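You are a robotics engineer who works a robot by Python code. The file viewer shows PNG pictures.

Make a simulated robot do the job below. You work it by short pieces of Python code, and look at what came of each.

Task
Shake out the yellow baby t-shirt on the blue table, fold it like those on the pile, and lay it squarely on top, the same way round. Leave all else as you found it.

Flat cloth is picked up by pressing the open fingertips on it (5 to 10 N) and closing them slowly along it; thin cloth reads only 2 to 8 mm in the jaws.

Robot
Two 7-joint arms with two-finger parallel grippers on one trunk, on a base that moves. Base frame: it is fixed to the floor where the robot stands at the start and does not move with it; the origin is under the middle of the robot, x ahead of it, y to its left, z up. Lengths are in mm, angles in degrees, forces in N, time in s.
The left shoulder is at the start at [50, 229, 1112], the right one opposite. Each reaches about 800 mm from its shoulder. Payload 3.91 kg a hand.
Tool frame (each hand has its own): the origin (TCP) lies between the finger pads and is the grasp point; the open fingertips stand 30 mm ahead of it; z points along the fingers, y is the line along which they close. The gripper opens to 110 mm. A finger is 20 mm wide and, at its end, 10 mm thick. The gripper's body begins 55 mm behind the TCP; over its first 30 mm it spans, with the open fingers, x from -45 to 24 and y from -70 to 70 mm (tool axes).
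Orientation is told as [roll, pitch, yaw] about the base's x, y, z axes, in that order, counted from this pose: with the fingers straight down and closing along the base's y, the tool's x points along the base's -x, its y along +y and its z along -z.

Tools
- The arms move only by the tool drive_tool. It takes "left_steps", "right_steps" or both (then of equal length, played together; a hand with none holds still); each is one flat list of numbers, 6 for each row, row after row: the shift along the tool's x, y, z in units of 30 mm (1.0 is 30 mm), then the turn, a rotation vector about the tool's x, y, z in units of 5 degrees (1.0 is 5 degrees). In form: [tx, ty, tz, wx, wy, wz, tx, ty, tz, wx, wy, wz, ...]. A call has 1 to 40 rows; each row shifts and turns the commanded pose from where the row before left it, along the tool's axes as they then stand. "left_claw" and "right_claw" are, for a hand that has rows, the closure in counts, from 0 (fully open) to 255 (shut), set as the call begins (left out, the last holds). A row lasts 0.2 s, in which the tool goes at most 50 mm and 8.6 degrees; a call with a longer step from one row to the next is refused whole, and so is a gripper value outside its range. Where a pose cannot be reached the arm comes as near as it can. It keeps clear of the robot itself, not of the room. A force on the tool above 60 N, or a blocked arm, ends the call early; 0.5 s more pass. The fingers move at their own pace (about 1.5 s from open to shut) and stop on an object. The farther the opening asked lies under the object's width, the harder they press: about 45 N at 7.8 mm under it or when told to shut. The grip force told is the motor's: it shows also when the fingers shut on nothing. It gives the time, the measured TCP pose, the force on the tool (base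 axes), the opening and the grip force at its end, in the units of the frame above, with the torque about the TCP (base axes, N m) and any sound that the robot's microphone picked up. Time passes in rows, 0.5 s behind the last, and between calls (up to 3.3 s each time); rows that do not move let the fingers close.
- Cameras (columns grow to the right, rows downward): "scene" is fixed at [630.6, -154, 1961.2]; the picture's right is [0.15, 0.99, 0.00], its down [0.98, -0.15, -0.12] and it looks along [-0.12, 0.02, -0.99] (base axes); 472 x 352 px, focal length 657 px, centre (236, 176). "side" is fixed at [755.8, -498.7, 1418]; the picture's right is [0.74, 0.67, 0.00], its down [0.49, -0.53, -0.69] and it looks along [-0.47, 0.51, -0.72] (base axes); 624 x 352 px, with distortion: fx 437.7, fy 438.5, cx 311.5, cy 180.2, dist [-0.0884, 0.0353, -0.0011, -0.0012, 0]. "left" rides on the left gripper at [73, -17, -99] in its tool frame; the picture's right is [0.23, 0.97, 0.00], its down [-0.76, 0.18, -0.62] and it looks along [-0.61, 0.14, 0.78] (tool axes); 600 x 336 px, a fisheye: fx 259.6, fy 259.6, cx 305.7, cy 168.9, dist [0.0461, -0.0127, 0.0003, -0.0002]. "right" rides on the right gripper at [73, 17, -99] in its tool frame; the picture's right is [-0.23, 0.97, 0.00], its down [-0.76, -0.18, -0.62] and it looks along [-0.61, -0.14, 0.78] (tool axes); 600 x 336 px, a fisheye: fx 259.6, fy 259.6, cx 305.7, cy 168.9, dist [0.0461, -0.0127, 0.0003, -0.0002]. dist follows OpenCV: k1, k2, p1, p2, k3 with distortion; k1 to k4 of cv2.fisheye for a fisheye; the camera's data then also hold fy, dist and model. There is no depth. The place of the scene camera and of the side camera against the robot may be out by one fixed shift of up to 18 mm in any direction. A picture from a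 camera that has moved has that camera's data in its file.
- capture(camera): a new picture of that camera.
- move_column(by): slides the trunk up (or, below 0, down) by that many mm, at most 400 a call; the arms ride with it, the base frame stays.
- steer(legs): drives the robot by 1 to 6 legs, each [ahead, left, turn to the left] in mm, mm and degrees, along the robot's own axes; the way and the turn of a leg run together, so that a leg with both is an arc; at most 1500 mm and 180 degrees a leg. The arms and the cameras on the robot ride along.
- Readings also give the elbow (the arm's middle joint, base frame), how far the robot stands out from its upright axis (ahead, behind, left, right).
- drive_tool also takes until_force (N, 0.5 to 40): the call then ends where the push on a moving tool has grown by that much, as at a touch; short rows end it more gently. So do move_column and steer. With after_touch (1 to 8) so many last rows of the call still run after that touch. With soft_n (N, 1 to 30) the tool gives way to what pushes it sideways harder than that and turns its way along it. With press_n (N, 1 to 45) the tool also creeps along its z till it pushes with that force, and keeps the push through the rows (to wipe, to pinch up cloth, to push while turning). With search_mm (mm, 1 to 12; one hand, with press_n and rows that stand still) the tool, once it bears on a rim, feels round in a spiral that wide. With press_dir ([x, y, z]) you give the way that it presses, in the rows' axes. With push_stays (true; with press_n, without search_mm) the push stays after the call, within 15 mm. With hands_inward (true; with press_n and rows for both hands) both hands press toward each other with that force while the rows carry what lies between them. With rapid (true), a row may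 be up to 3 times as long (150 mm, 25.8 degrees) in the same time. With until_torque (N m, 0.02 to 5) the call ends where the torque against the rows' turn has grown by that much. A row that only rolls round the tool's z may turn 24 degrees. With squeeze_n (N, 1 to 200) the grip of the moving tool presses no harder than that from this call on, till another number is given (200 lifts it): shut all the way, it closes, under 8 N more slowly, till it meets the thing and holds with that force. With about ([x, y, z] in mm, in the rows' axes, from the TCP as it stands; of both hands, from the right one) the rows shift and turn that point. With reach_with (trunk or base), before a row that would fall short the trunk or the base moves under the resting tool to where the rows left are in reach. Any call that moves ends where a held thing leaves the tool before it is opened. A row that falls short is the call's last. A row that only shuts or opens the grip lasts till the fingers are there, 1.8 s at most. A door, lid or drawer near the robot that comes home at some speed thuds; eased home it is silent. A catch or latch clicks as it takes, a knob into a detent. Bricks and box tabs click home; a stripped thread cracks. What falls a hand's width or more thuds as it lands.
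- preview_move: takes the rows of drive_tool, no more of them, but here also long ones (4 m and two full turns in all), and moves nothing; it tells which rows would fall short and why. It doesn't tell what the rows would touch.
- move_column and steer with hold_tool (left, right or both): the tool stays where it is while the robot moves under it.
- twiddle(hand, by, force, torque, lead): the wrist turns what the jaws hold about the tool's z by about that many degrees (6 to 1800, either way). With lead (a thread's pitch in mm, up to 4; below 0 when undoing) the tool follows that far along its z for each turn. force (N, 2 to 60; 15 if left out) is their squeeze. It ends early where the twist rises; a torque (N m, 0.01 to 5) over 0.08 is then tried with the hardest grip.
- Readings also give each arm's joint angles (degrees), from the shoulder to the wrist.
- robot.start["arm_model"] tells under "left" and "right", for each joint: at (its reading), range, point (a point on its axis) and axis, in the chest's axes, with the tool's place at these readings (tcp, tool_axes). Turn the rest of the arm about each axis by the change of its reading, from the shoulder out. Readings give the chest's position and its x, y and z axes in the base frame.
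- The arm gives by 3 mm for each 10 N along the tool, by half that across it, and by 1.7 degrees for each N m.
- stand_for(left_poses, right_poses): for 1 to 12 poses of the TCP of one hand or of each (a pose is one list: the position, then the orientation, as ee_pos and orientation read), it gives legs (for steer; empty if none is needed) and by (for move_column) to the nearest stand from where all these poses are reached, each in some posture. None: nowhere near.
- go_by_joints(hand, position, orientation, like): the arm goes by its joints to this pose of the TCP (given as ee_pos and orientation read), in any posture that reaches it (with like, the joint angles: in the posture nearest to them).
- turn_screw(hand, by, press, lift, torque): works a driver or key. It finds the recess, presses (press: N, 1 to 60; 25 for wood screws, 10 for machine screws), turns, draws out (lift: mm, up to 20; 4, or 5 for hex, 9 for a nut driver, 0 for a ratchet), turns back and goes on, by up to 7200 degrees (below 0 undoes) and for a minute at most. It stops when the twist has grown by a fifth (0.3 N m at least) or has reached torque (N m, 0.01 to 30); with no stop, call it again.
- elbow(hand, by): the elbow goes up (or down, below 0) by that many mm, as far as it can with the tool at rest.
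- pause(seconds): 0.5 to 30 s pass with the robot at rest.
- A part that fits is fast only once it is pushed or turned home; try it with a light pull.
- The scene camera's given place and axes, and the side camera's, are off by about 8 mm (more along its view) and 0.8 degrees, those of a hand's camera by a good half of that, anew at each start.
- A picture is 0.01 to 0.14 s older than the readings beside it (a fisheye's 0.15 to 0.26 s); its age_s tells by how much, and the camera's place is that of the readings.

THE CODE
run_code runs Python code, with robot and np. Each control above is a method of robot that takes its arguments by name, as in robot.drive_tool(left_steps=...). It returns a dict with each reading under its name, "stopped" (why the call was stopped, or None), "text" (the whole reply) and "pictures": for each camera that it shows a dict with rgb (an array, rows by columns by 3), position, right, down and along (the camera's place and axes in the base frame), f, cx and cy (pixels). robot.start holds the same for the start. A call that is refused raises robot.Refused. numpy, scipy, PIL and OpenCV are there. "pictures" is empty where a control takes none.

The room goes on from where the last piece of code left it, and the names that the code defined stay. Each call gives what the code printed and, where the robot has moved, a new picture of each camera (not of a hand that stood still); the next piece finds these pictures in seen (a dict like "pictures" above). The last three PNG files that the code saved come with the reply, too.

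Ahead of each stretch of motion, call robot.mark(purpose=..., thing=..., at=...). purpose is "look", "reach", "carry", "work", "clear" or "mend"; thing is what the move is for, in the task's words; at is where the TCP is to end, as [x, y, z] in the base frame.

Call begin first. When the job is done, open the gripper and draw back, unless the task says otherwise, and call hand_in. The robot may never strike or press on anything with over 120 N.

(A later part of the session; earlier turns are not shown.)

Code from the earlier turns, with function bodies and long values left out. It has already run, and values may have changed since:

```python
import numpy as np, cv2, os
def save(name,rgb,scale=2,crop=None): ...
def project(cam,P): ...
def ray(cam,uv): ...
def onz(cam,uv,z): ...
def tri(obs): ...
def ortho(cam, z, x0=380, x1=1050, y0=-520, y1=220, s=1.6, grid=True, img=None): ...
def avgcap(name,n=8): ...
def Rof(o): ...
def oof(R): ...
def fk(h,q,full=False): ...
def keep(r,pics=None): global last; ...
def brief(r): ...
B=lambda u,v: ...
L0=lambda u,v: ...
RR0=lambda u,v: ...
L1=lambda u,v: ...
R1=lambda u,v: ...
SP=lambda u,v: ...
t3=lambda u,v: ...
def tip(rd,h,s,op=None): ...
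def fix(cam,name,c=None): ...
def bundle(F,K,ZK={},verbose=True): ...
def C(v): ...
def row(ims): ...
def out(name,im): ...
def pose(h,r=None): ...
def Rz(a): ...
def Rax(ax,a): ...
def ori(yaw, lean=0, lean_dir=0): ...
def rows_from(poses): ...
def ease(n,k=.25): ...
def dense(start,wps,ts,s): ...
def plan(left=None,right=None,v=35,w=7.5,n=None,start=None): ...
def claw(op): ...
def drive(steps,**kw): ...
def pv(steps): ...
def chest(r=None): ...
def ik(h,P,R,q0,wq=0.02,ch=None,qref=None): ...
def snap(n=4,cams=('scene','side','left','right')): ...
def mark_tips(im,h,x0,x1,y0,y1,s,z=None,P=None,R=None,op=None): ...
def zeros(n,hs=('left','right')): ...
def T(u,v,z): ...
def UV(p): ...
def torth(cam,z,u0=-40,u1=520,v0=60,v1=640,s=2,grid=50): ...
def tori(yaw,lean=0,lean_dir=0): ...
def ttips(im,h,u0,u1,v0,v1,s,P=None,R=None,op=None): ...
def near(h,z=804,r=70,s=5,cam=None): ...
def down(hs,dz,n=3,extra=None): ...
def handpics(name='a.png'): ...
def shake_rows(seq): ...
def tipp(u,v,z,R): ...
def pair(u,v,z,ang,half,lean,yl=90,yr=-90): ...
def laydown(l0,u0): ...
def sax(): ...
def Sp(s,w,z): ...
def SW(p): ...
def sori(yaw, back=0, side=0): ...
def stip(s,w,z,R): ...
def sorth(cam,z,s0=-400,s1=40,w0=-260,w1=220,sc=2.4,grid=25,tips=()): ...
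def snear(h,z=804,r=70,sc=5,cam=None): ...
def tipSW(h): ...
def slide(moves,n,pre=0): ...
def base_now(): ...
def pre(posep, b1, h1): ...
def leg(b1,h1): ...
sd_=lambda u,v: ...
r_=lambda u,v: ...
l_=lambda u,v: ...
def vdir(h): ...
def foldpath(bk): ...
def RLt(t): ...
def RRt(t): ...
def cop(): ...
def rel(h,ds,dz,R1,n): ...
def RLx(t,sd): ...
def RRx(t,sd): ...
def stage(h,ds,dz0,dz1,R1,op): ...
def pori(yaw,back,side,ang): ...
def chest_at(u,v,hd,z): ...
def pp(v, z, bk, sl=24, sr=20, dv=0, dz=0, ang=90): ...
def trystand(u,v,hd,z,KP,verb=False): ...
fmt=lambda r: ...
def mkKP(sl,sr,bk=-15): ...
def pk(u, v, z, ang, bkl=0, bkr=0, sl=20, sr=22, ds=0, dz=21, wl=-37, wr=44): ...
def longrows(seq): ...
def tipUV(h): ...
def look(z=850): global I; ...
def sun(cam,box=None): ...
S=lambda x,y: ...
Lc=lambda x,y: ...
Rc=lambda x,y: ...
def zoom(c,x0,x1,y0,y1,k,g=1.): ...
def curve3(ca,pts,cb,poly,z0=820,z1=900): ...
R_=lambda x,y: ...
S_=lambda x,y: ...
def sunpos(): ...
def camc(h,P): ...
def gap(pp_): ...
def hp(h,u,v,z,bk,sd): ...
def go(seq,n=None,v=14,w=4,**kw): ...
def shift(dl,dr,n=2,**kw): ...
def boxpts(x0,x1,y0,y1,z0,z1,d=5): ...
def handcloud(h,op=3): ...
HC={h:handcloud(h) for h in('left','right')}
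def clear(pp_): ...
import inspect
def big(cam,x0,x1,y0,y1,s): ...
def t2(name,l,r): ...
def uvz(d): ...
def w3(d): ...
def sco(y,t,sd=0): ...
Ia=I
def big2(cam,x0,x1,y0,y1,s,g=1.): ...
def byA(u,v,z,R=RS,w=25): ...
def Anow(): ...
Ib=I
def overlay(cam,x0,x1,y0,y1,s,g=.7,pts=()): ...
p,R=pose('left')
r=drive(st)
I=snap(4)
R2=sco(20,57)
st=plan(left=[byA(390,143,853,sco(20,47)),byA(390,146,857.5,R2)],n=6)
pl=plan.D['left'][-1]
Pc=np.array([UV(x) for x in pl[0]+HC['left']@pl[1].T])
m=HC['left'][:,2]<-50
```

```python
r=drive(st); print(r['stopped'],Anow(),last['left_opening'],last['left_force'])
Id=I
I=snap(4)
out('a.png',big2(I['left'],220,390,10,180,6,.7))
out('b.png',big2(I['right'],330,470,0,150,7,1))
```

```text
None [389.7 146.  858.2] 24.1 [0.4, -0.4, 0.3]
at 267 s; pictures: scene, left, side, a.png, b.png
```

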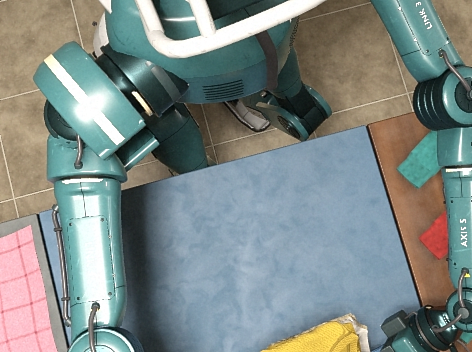

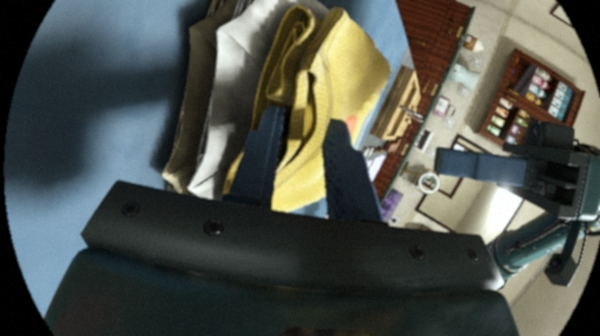

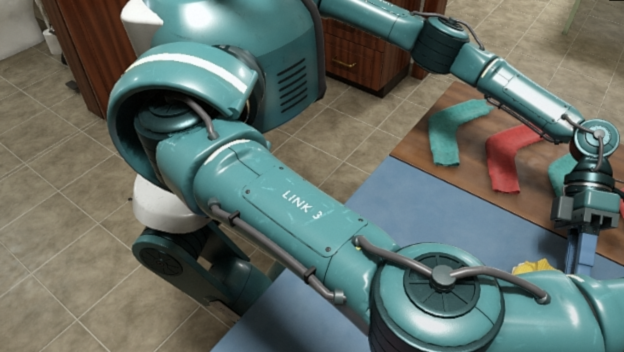

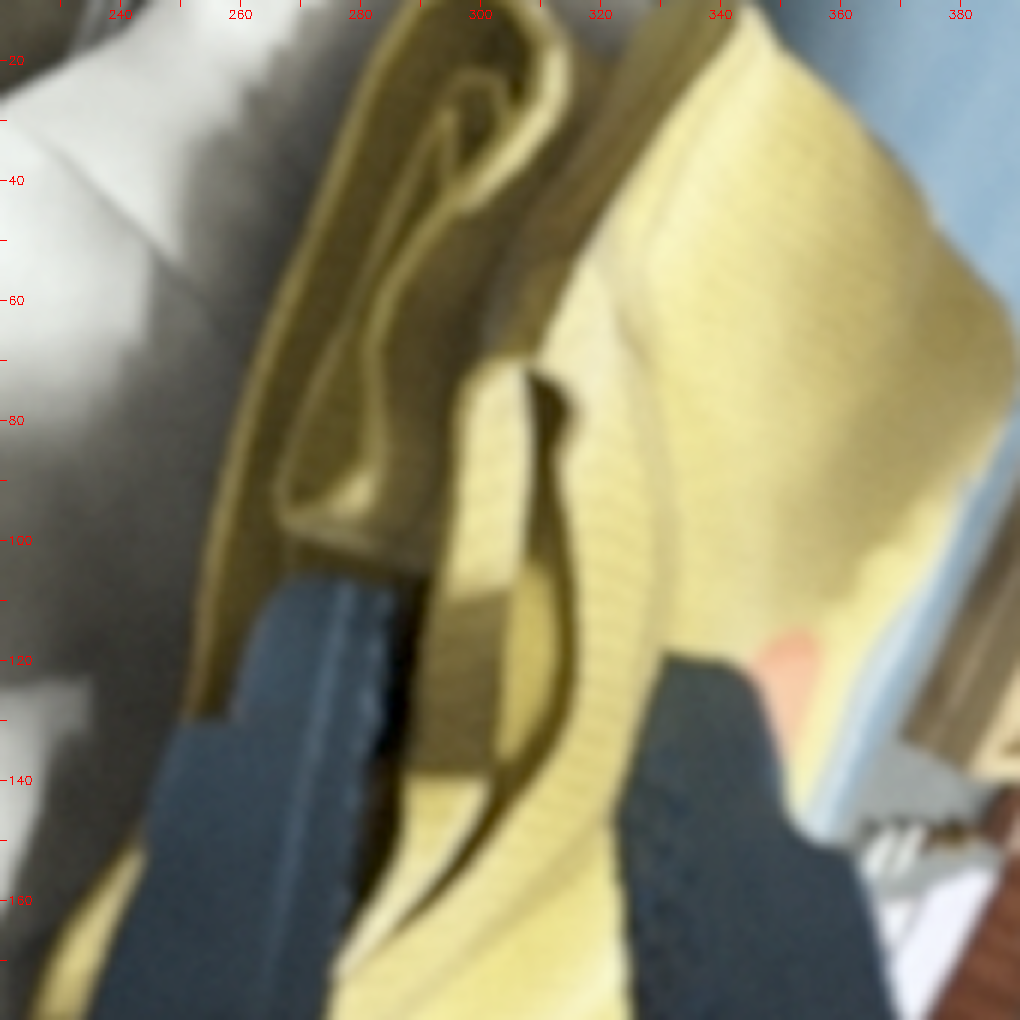

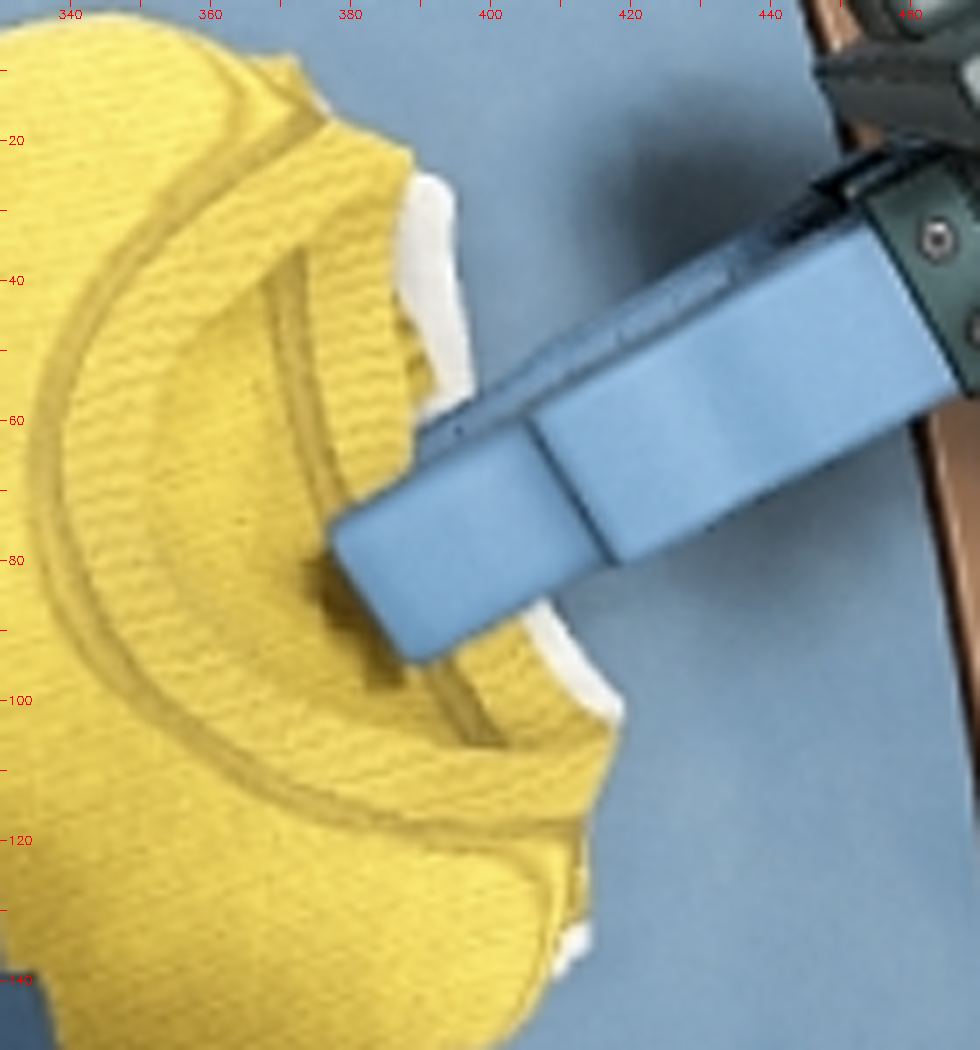

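```python
r=drive({'left_steps':[0,0,3/30,0,0,0, 0,0,1/30,0,0,0, 0,0,0,0,0,0]},left_claw=255); print(r['stopped'],tipUV('left'),last['left_opening'],last['left_gripper_force'],last['left_force'])
Ie=I
I=snap(4)
out('a.png',big2(I['left'],220,390,10,180,6,.7))
out('b.png',big2(I['right'],330,470,0,150,7,1))
```

```text
None [392.8 155.6 865.7] 1.9 32.6 [0.0, -0.2, 0.6]
at 268 s; pictures: scene, left, side, a.png, b.png
```

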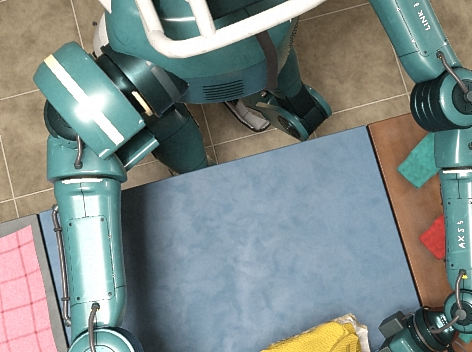

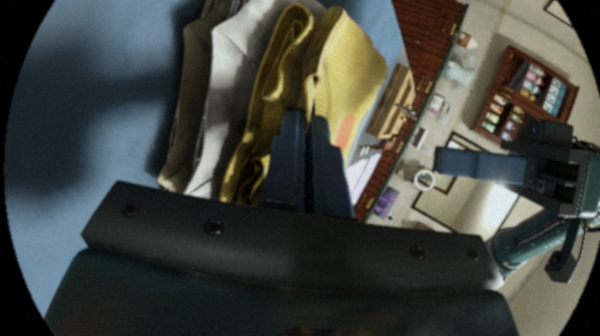

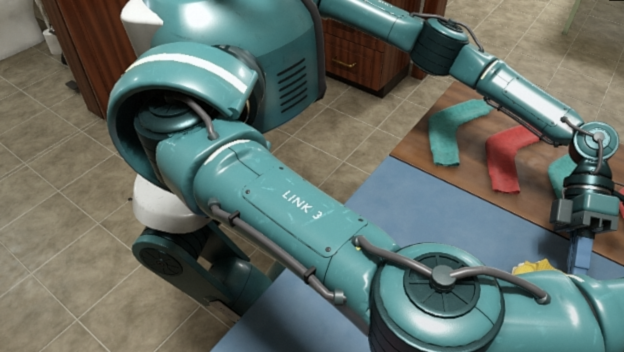

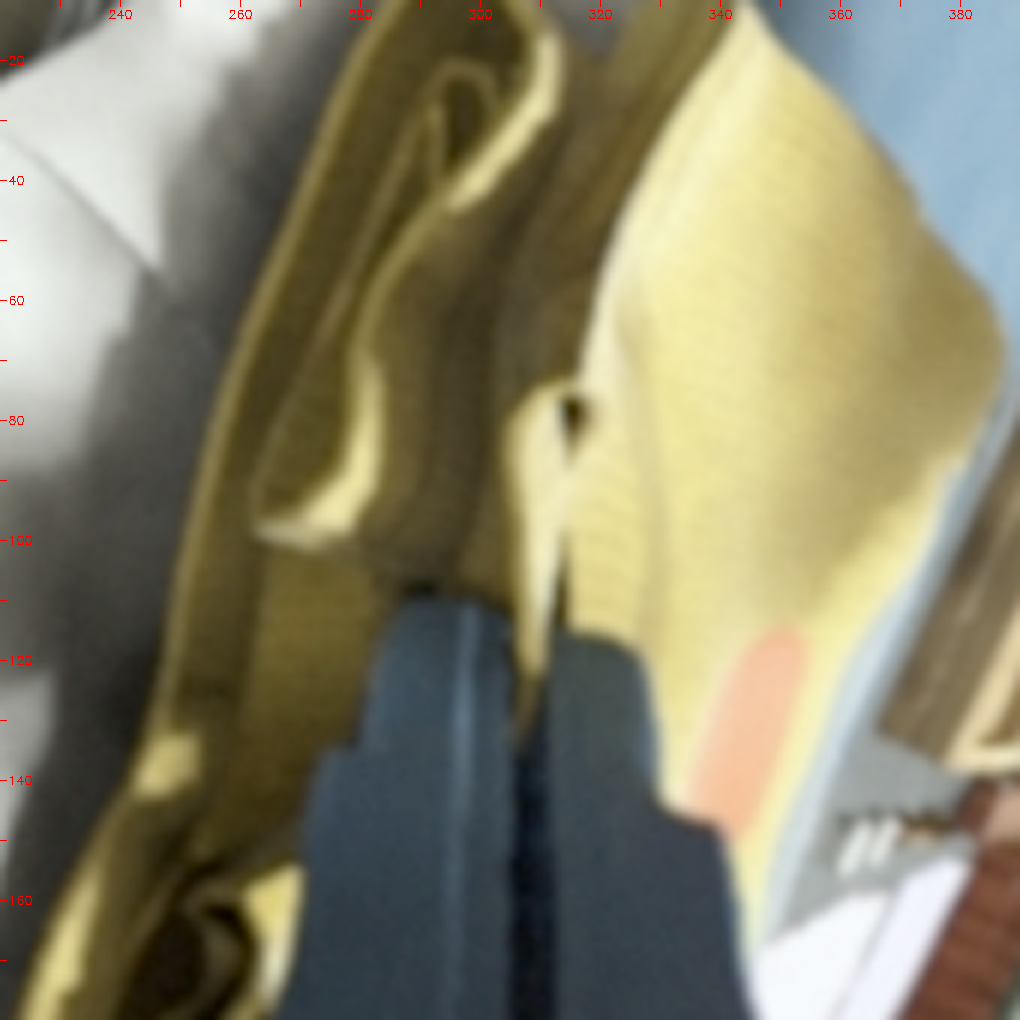

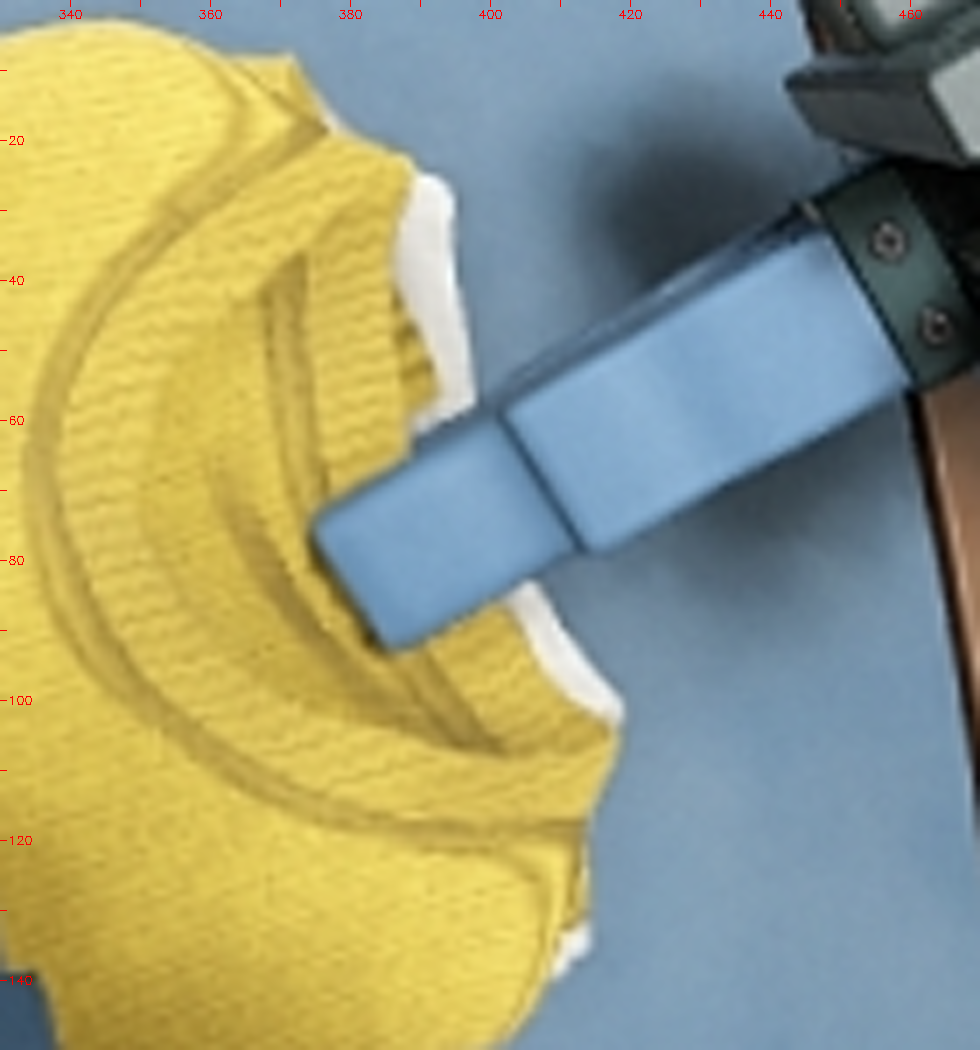

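```python
robot.mark(purpose='mend',thing='yellow baby t-shirt: draw its collar over the collar of the pile',at=[float(x) for x in tipp(389,124,866,R2)[0]])
st=plan(left=[tipp(389,124,866,R2)],n=8); 
r=drive(st); print(r['stopped'],tipUV('left'),last['left_opening'],last['left_gripper_force'],last['left_force'])
If=I
I=snap(4)
out('a.png',big2(I['left'],200,400,0,220,5,.7))
out('b.png',big2(I['right'],190,470,0,200,4.4,1))
out('c.png',row([torth(I['scene'],850,270,380,80,320,3,25),torth(Ib['scene'],850,270,380,80,320,3,25)]))
```

```text
None [389.3 124.4 865.9] 1.9 45.4 [0.4, -0.9, 0.6]
at 270 s; pictures: scene, left, side, a.png, b.png, c.png
```

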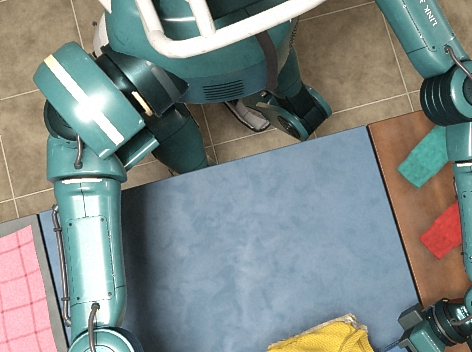

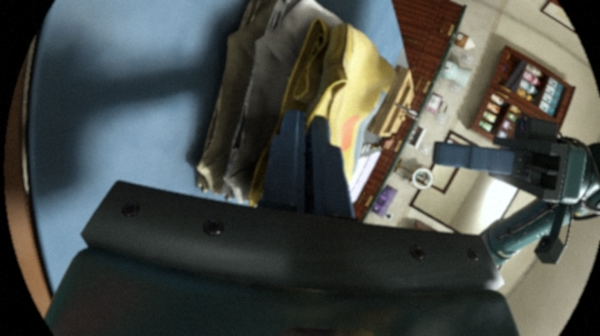

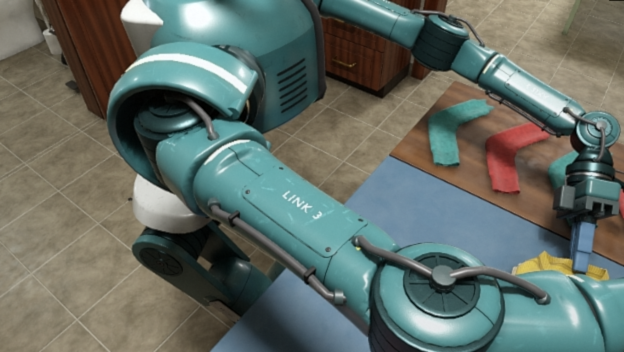

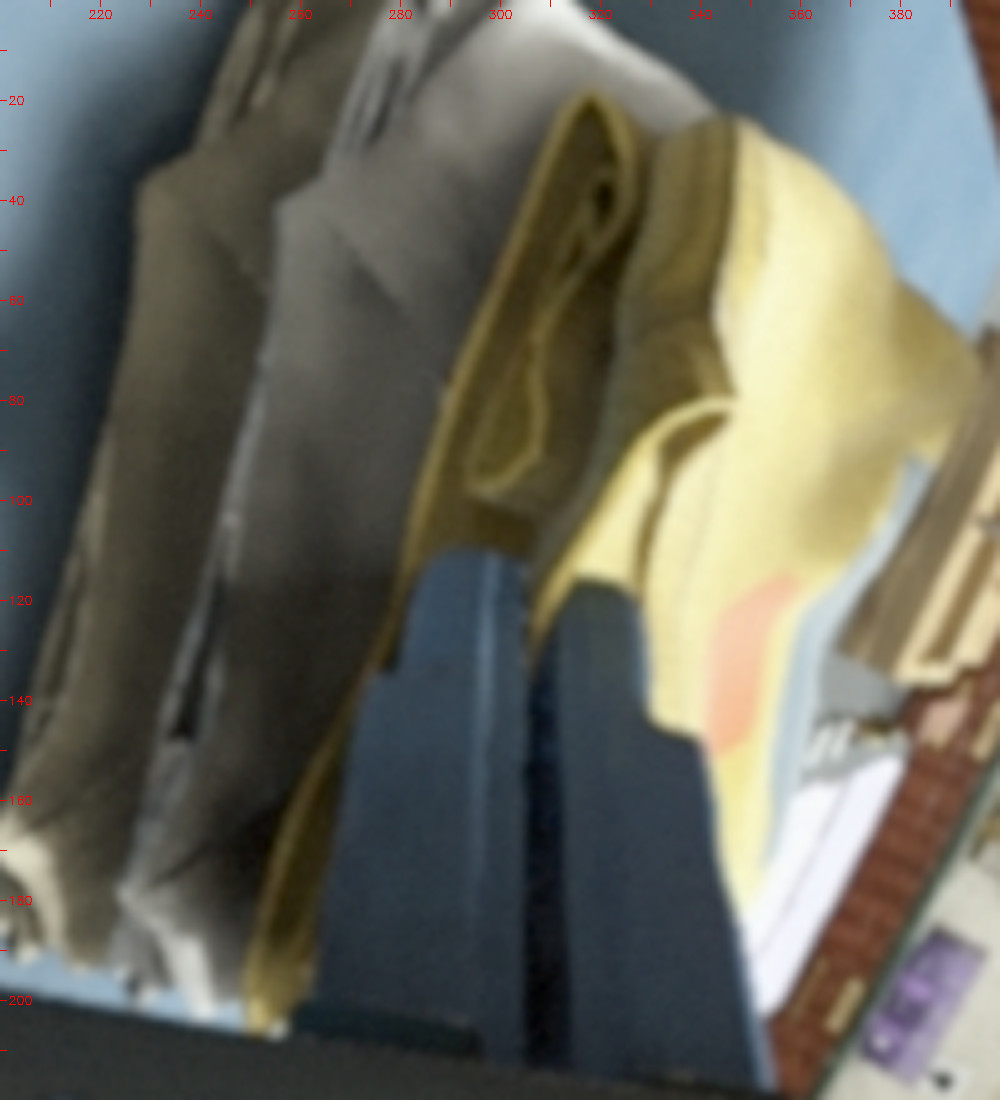

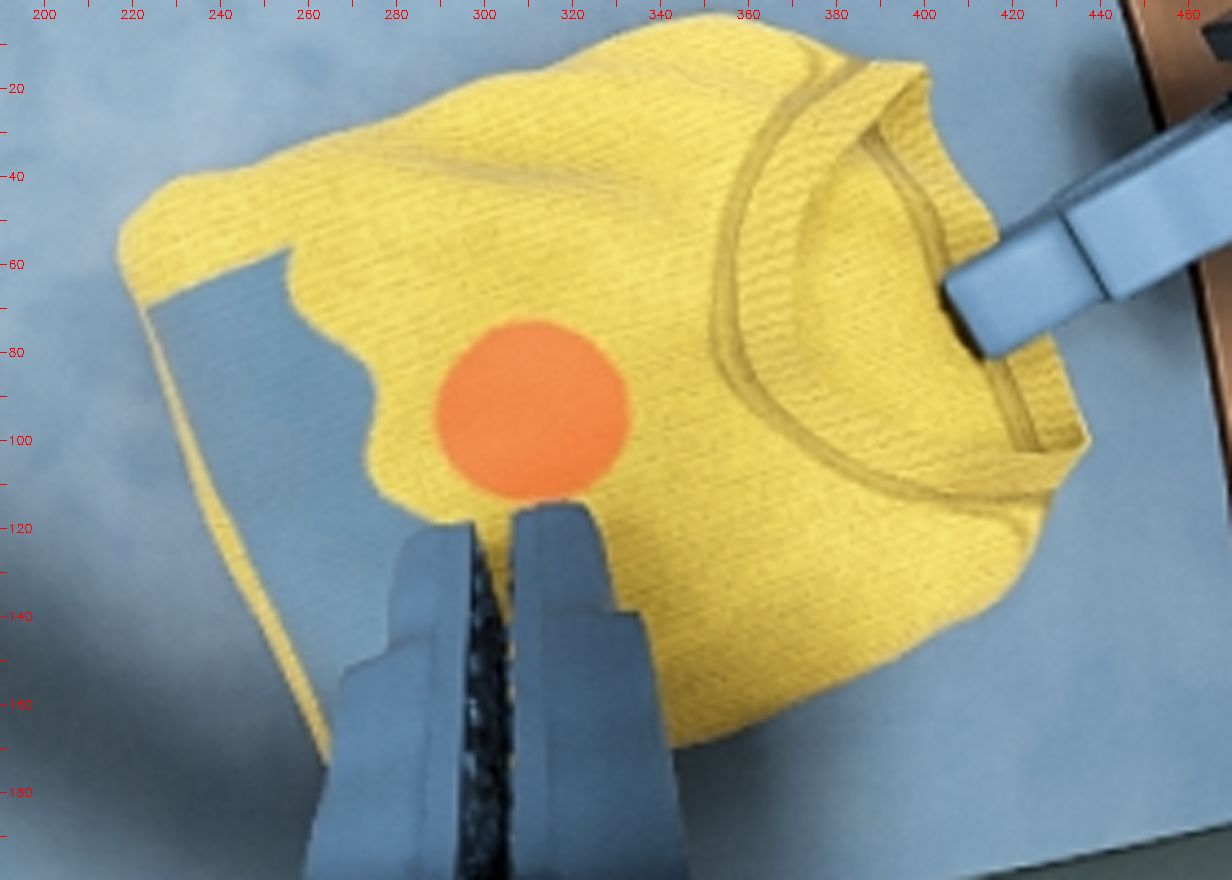

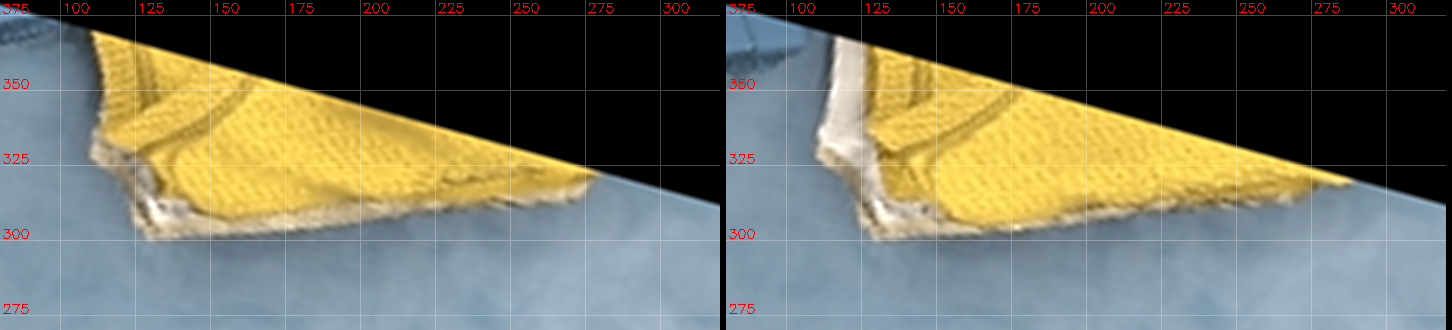

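```python
t2('white far tip (old right px)',(256,42),(419,102))
t2('white near tip (old right px)',(224,178),(394,26))
t2('yellow far tip',(347,81),(437,100))
t2('wave near corner',(349,182),(256,56))
print('near tip', [UV(onz(I['right'],np.array([400.5,15.]),z)) for z in (865,872,880)], [UV(onz(I['scene'],project(I['scene'],T(336,114,850)[None])[0],z)) for z in (865,872,880)])
out('a.png',row([torth(Ib['right'],858,290,480,80,320,3,25),torth(I['right'],858,290,480,80,320,3,25)]))
out('b.png',np.vstack([cv2.resize(c['rgb'][235:300,480:624],None,fx=7,fy=7,interpolation=cv2.INTER_CUBIC) for c in(Ib['side'],I['side'])]))
out('c.png',row([torth(C('sd'),830,290,480,80,320,3,25)]))
```

```text
white far tip (old right px) [424.9 100.4 829.1] [array([-0.6,  1. ]), array([0.1, 0.5])]
white near tip (old right px) [339.3 110.5 832.1] [array([-0.5,  2.4]), array([-0.2,  1.4])]
yellow far tip [421.2 110.  880.9] [array([-3. ,  4.6]), array([0.8, 2.8])]
wave near corner [339.7 253.7 881.2] [array([ 1.3, -3.6]), array([-0.1, -5.2])]
near tip [array([334. , 117.3, 865. ]), array([335.5, 121.4, 872. ]), array([337.2, 126.1, 880. ])] [array([333.6, 116.2, 865. ]), array([332.6, 117.2, 872. ]), array([331.4, 118.4, 880. ])]
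at 270 s; pictures: a.png, b.png, c.png
```

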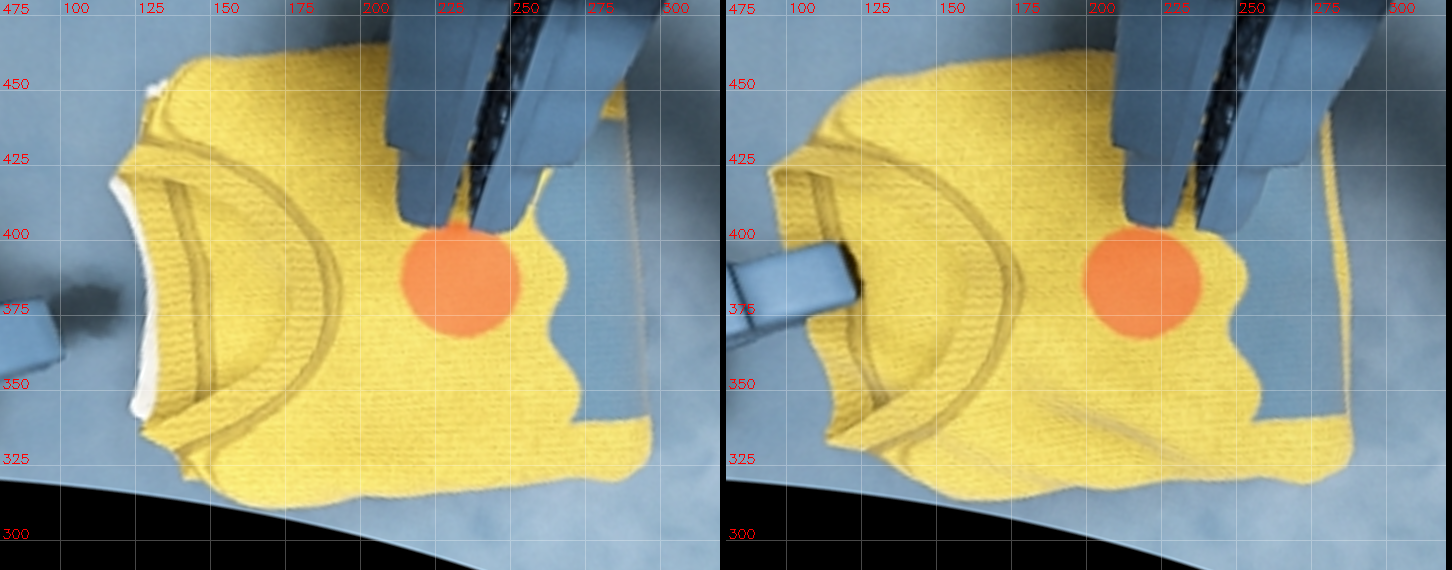

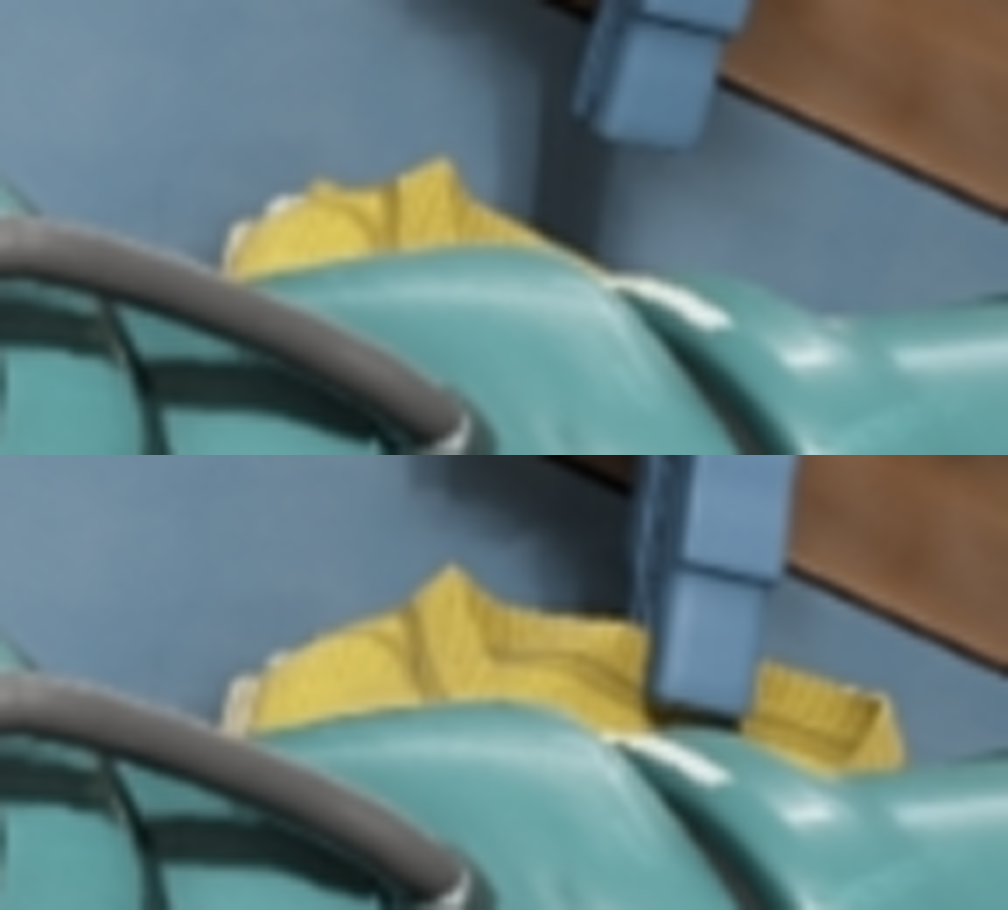

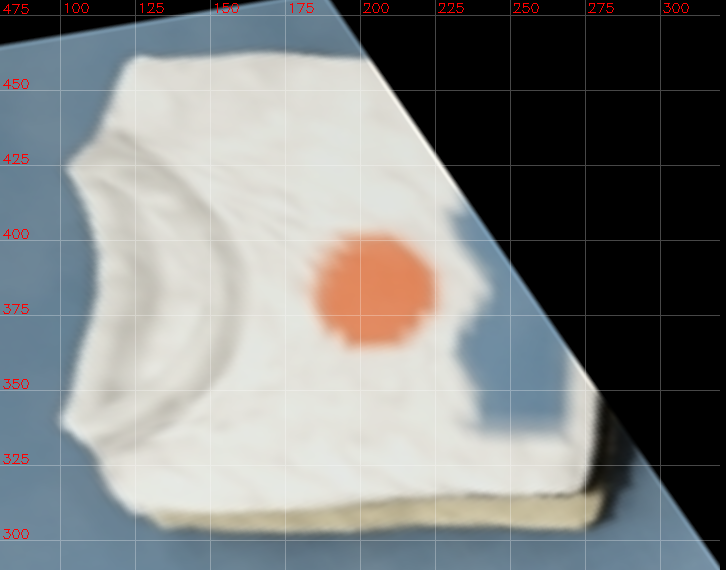

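```python
st=plan(left=[tipp(388.5,117,864,R2),tipp(388.5,118,858,R2)],n=4)
r=drive(st); print(r['stopped'],tipUV('left'),last['left_force'])
Ig=snap(2)
end=tipp(376,82,872,sco(20,52))
robot.mark(purpose='clear',thing='yellow baby t-shirt',at=[float(x) for x in end[0]])
st=plan(left=[tipp(385,104,859,R2),end],n=6); st['left_steps']=[0.]*12+st['left_steps']
r=drive(st,left_claw=claw(22)); print(r['stopped'],tipUV('left'),last['left_opening'],last['left_force'])
I=snap(4)
out('a.png',big2(I['left'],220,440,0,220,4.6,.7))
out('b.png',row([torth(Ig['right'],858,290,480,80,320,3,25),torth(I['right'],858,290,480,80,320,3,25)]))
out('c.png',row([torth(I['scene'],850,270,380,80,320,3,25),cv2.resize(I['side']['rgb'][235:290,490:624],None,fx=6,fy=6,interpolation=cv2.INTER_CUBIC)]))
```

```text
None [388.3 117.5 858.2] [0.4, -0.4, 0.5]
None [376.1  81.7 871.7] 21.8 [0.1, -0.2, 0.7]
at 274 s; pictures: scene, left, side, a.png, b.png, c.png
```

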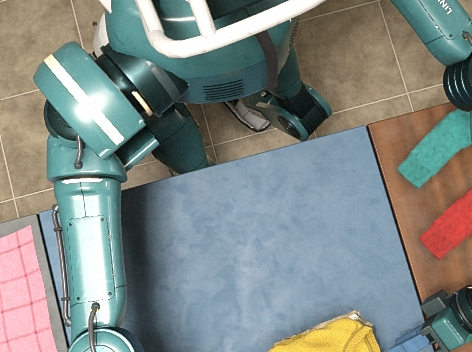

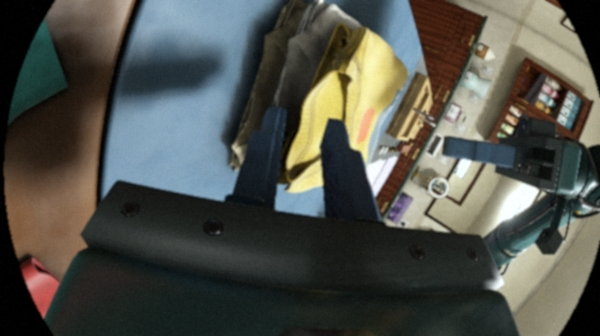

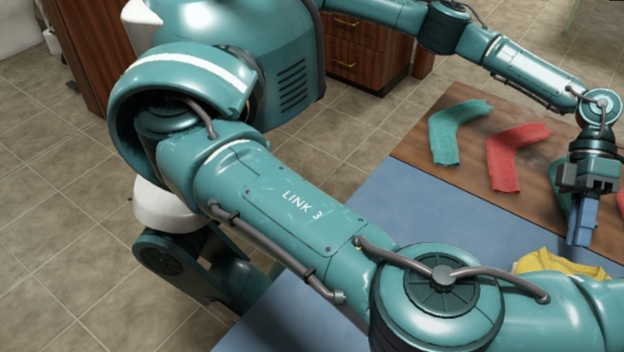

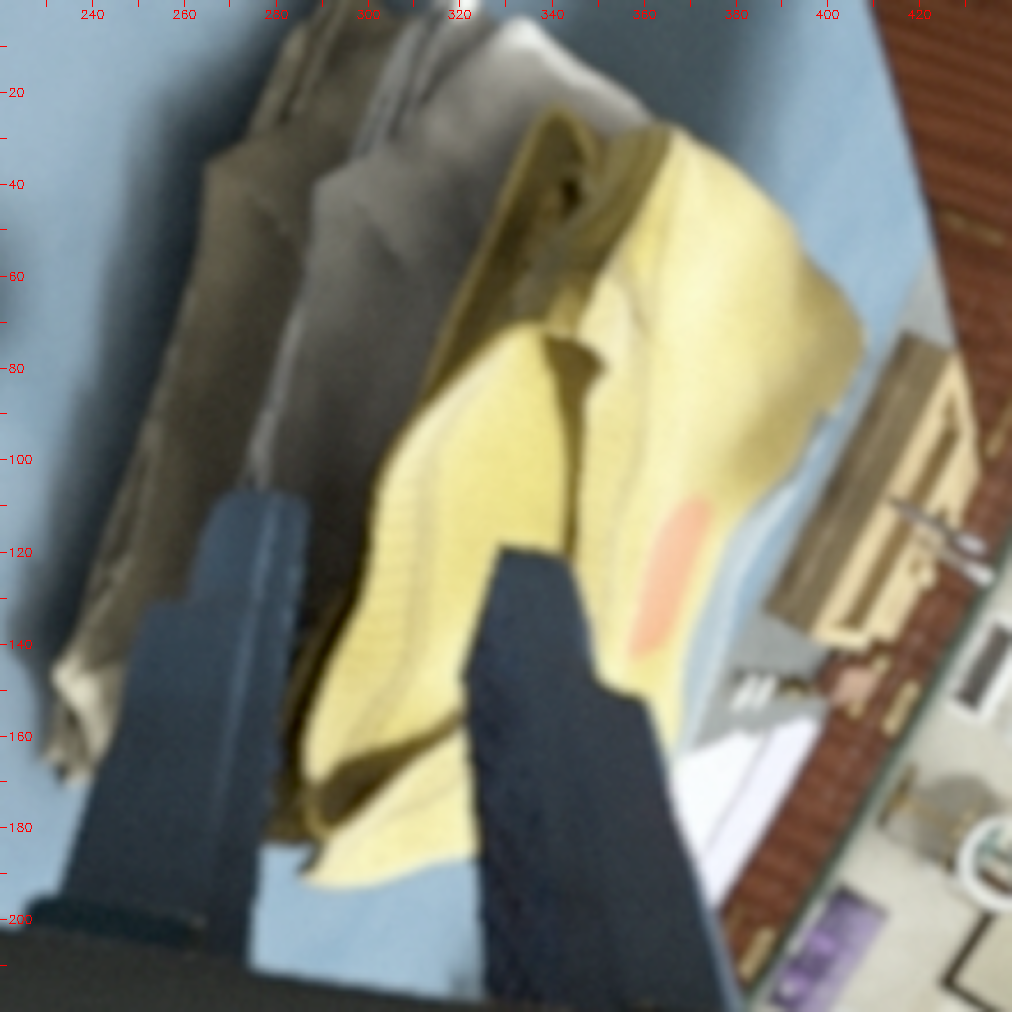

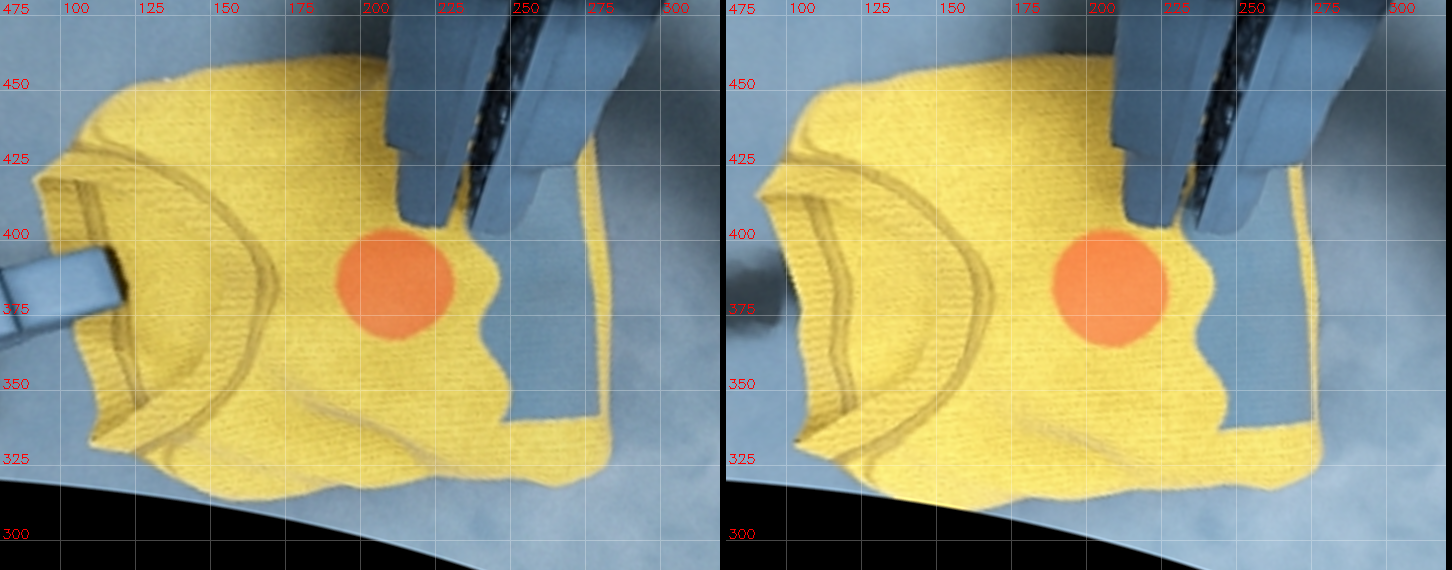

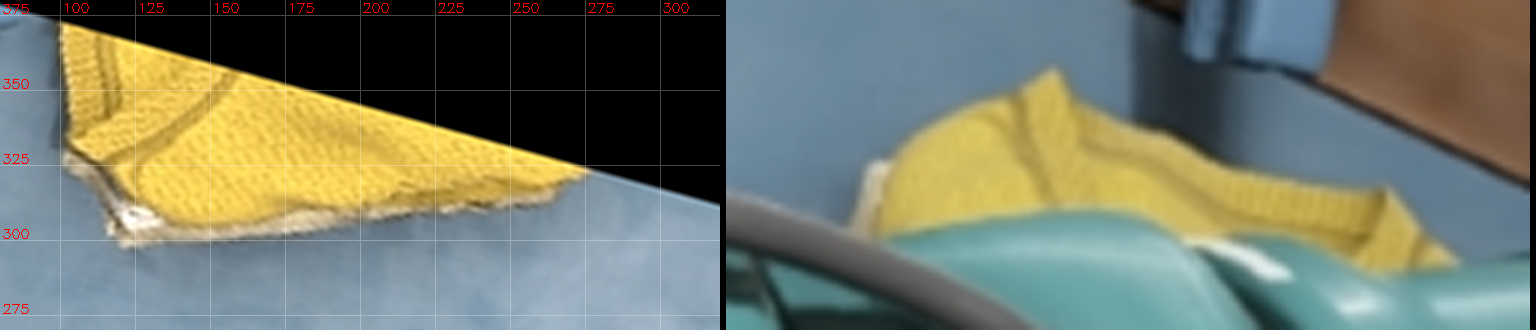

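```python
print('white far tip',UV(onz(I['left'],np.array([289,40.]),829)))
Ih=I
o=[(I['left'],np.array([337,72.])),(I['right'],project(I['right'],T(415,90,858)[None])[0])]
P,e=tri(o); print('yellow far tip',UV(P),e)
o=[(I['left'],np.array([286,191.])),(I['right'],project(I['right'],T(333,103,858)[None])[0]),(I['scene'],project(I['scene'],T(333,103,850)[None])[0])]
P,e=tri(o); print('yellow near tip',UV(P),e)
o=[(I['left'],np.array([366.5,126.])),(I['right'],project(I['right'],T(384,208,858)[None])[0])]
P,e=tri(o); print('sun',UV(P),e)
S0=C('sc') if 'sc' in str(inspect.getsource(C)) or True else None
S1=snap(8,('scene',))['scene']
out('a.png',np.vstack([torth(c,825,275,365,80,320,5,25) for c in (S0,Ib['scene'],S1)]))
```

```text
white far tip [421.6  88.8 829. ]
yellow far tip [414.2  96.  866.8] [array([-0.3,  0.5]), array([0.1, 0.4])]
yellow near tip [330.3 105.  864.8] [array([ 1.8, -6.5]), array([ 0.7, -4.3]), array([ 0.1, -0.4])]
sun [384.1 209.5 866.5] [array([-0.1,  0.1]), array([0. , 0.2])]
at 274 s; pictures: a.png
```

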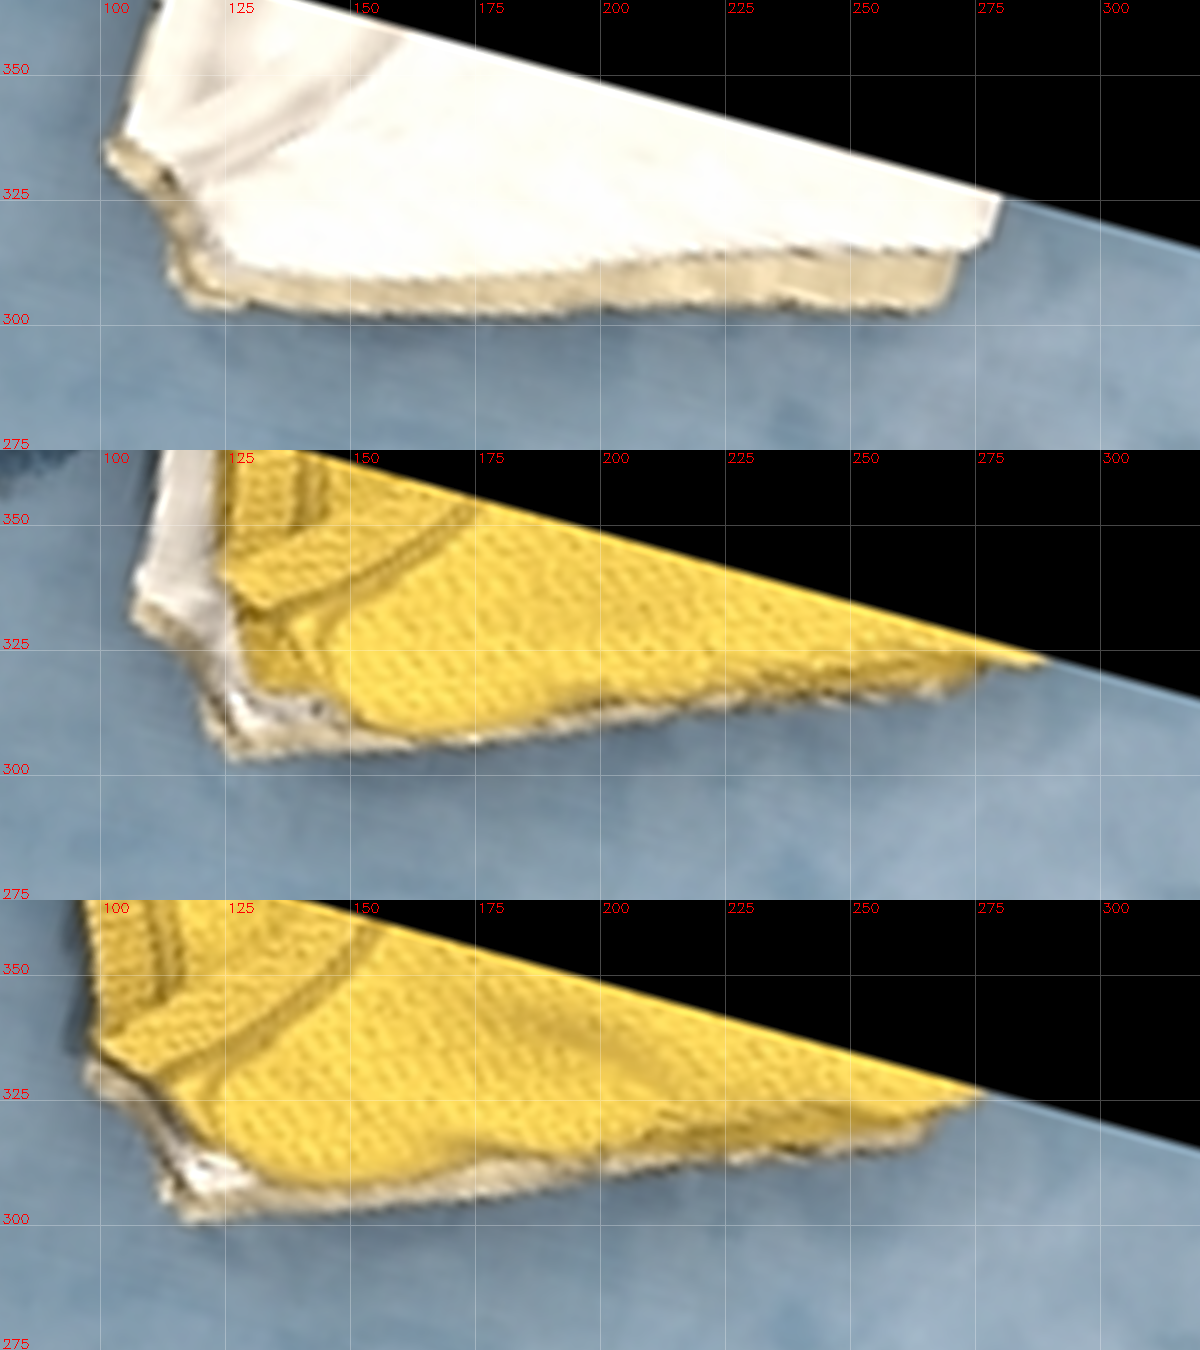

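```python
seq=[(tipp(355,62,930,sco(22,42)),hp('right',385,280,985,12,19)),
     (hp('left',215,30,1010,-15,15),hp('right',215,410,1020,8,8))]
st=plan(left=[s[0] for s in seq],right=[s[1] for s in seq],v=36,w=6)
tx=robot.preview_move(**st)['text']; print(tx, min(clear((a,b))[0] for a,b in zip(plan.D['left'],plan.D['right'])))
print([np.round(UV(a[0]+30*a[1][:,2])) for a in plan.D['left'][:4]])
```

```text
every row is in reach 150.1
[array([376.,  82., 872.]), array([373.,  78., 884.]), array([366.,  69., 909.]), array([352.,  61., 934.])]
at 274 s; pictures: scene, side
```

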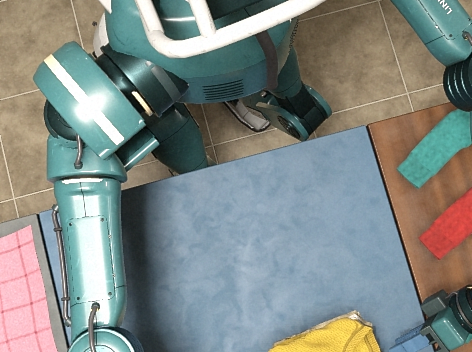

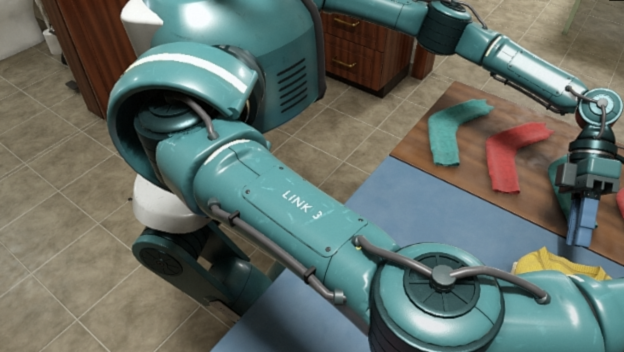

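```python
robot.mark(purpose='clear',thing='yellow baby t-shirt on the pile',at=[float(x) for x in seq[-1][0][0]])
r=drive(st,left_claw=0,right_claw=0); print(r['stopped'],tipUV('left'),tipUV('right'),last['left_opening'],last['right_opening'],last['left_force'],last['right_force'])
I=snap(6)
out('a.png',row([cv2.resize(c['rgb'][212:352,444:624],None,fx=4.5,fy=4.5,interpolation=cv2.INTER_CUBIC) for c in(C('sd'),I['side'])]))
out('b.png',row([torth(C('sd'),830,280,490,70,320,2.5,25),torth(I['side'],864,280,490,70,320,2.5,25)]))
out('c.png',np.vstack([row([C('sc')['rgb'],I['scene']['rgb']])]))
```

```text
None [ 215.1   29.5 1010.5] [ 214.9  410.6 1018.5] 109.5 109.9 [0.6, 0.0, 0.0] [-0.1, 0.0, -0.4]
at 276 s; pictures: scene, right, left, side, a.png, b.png, c.png
```

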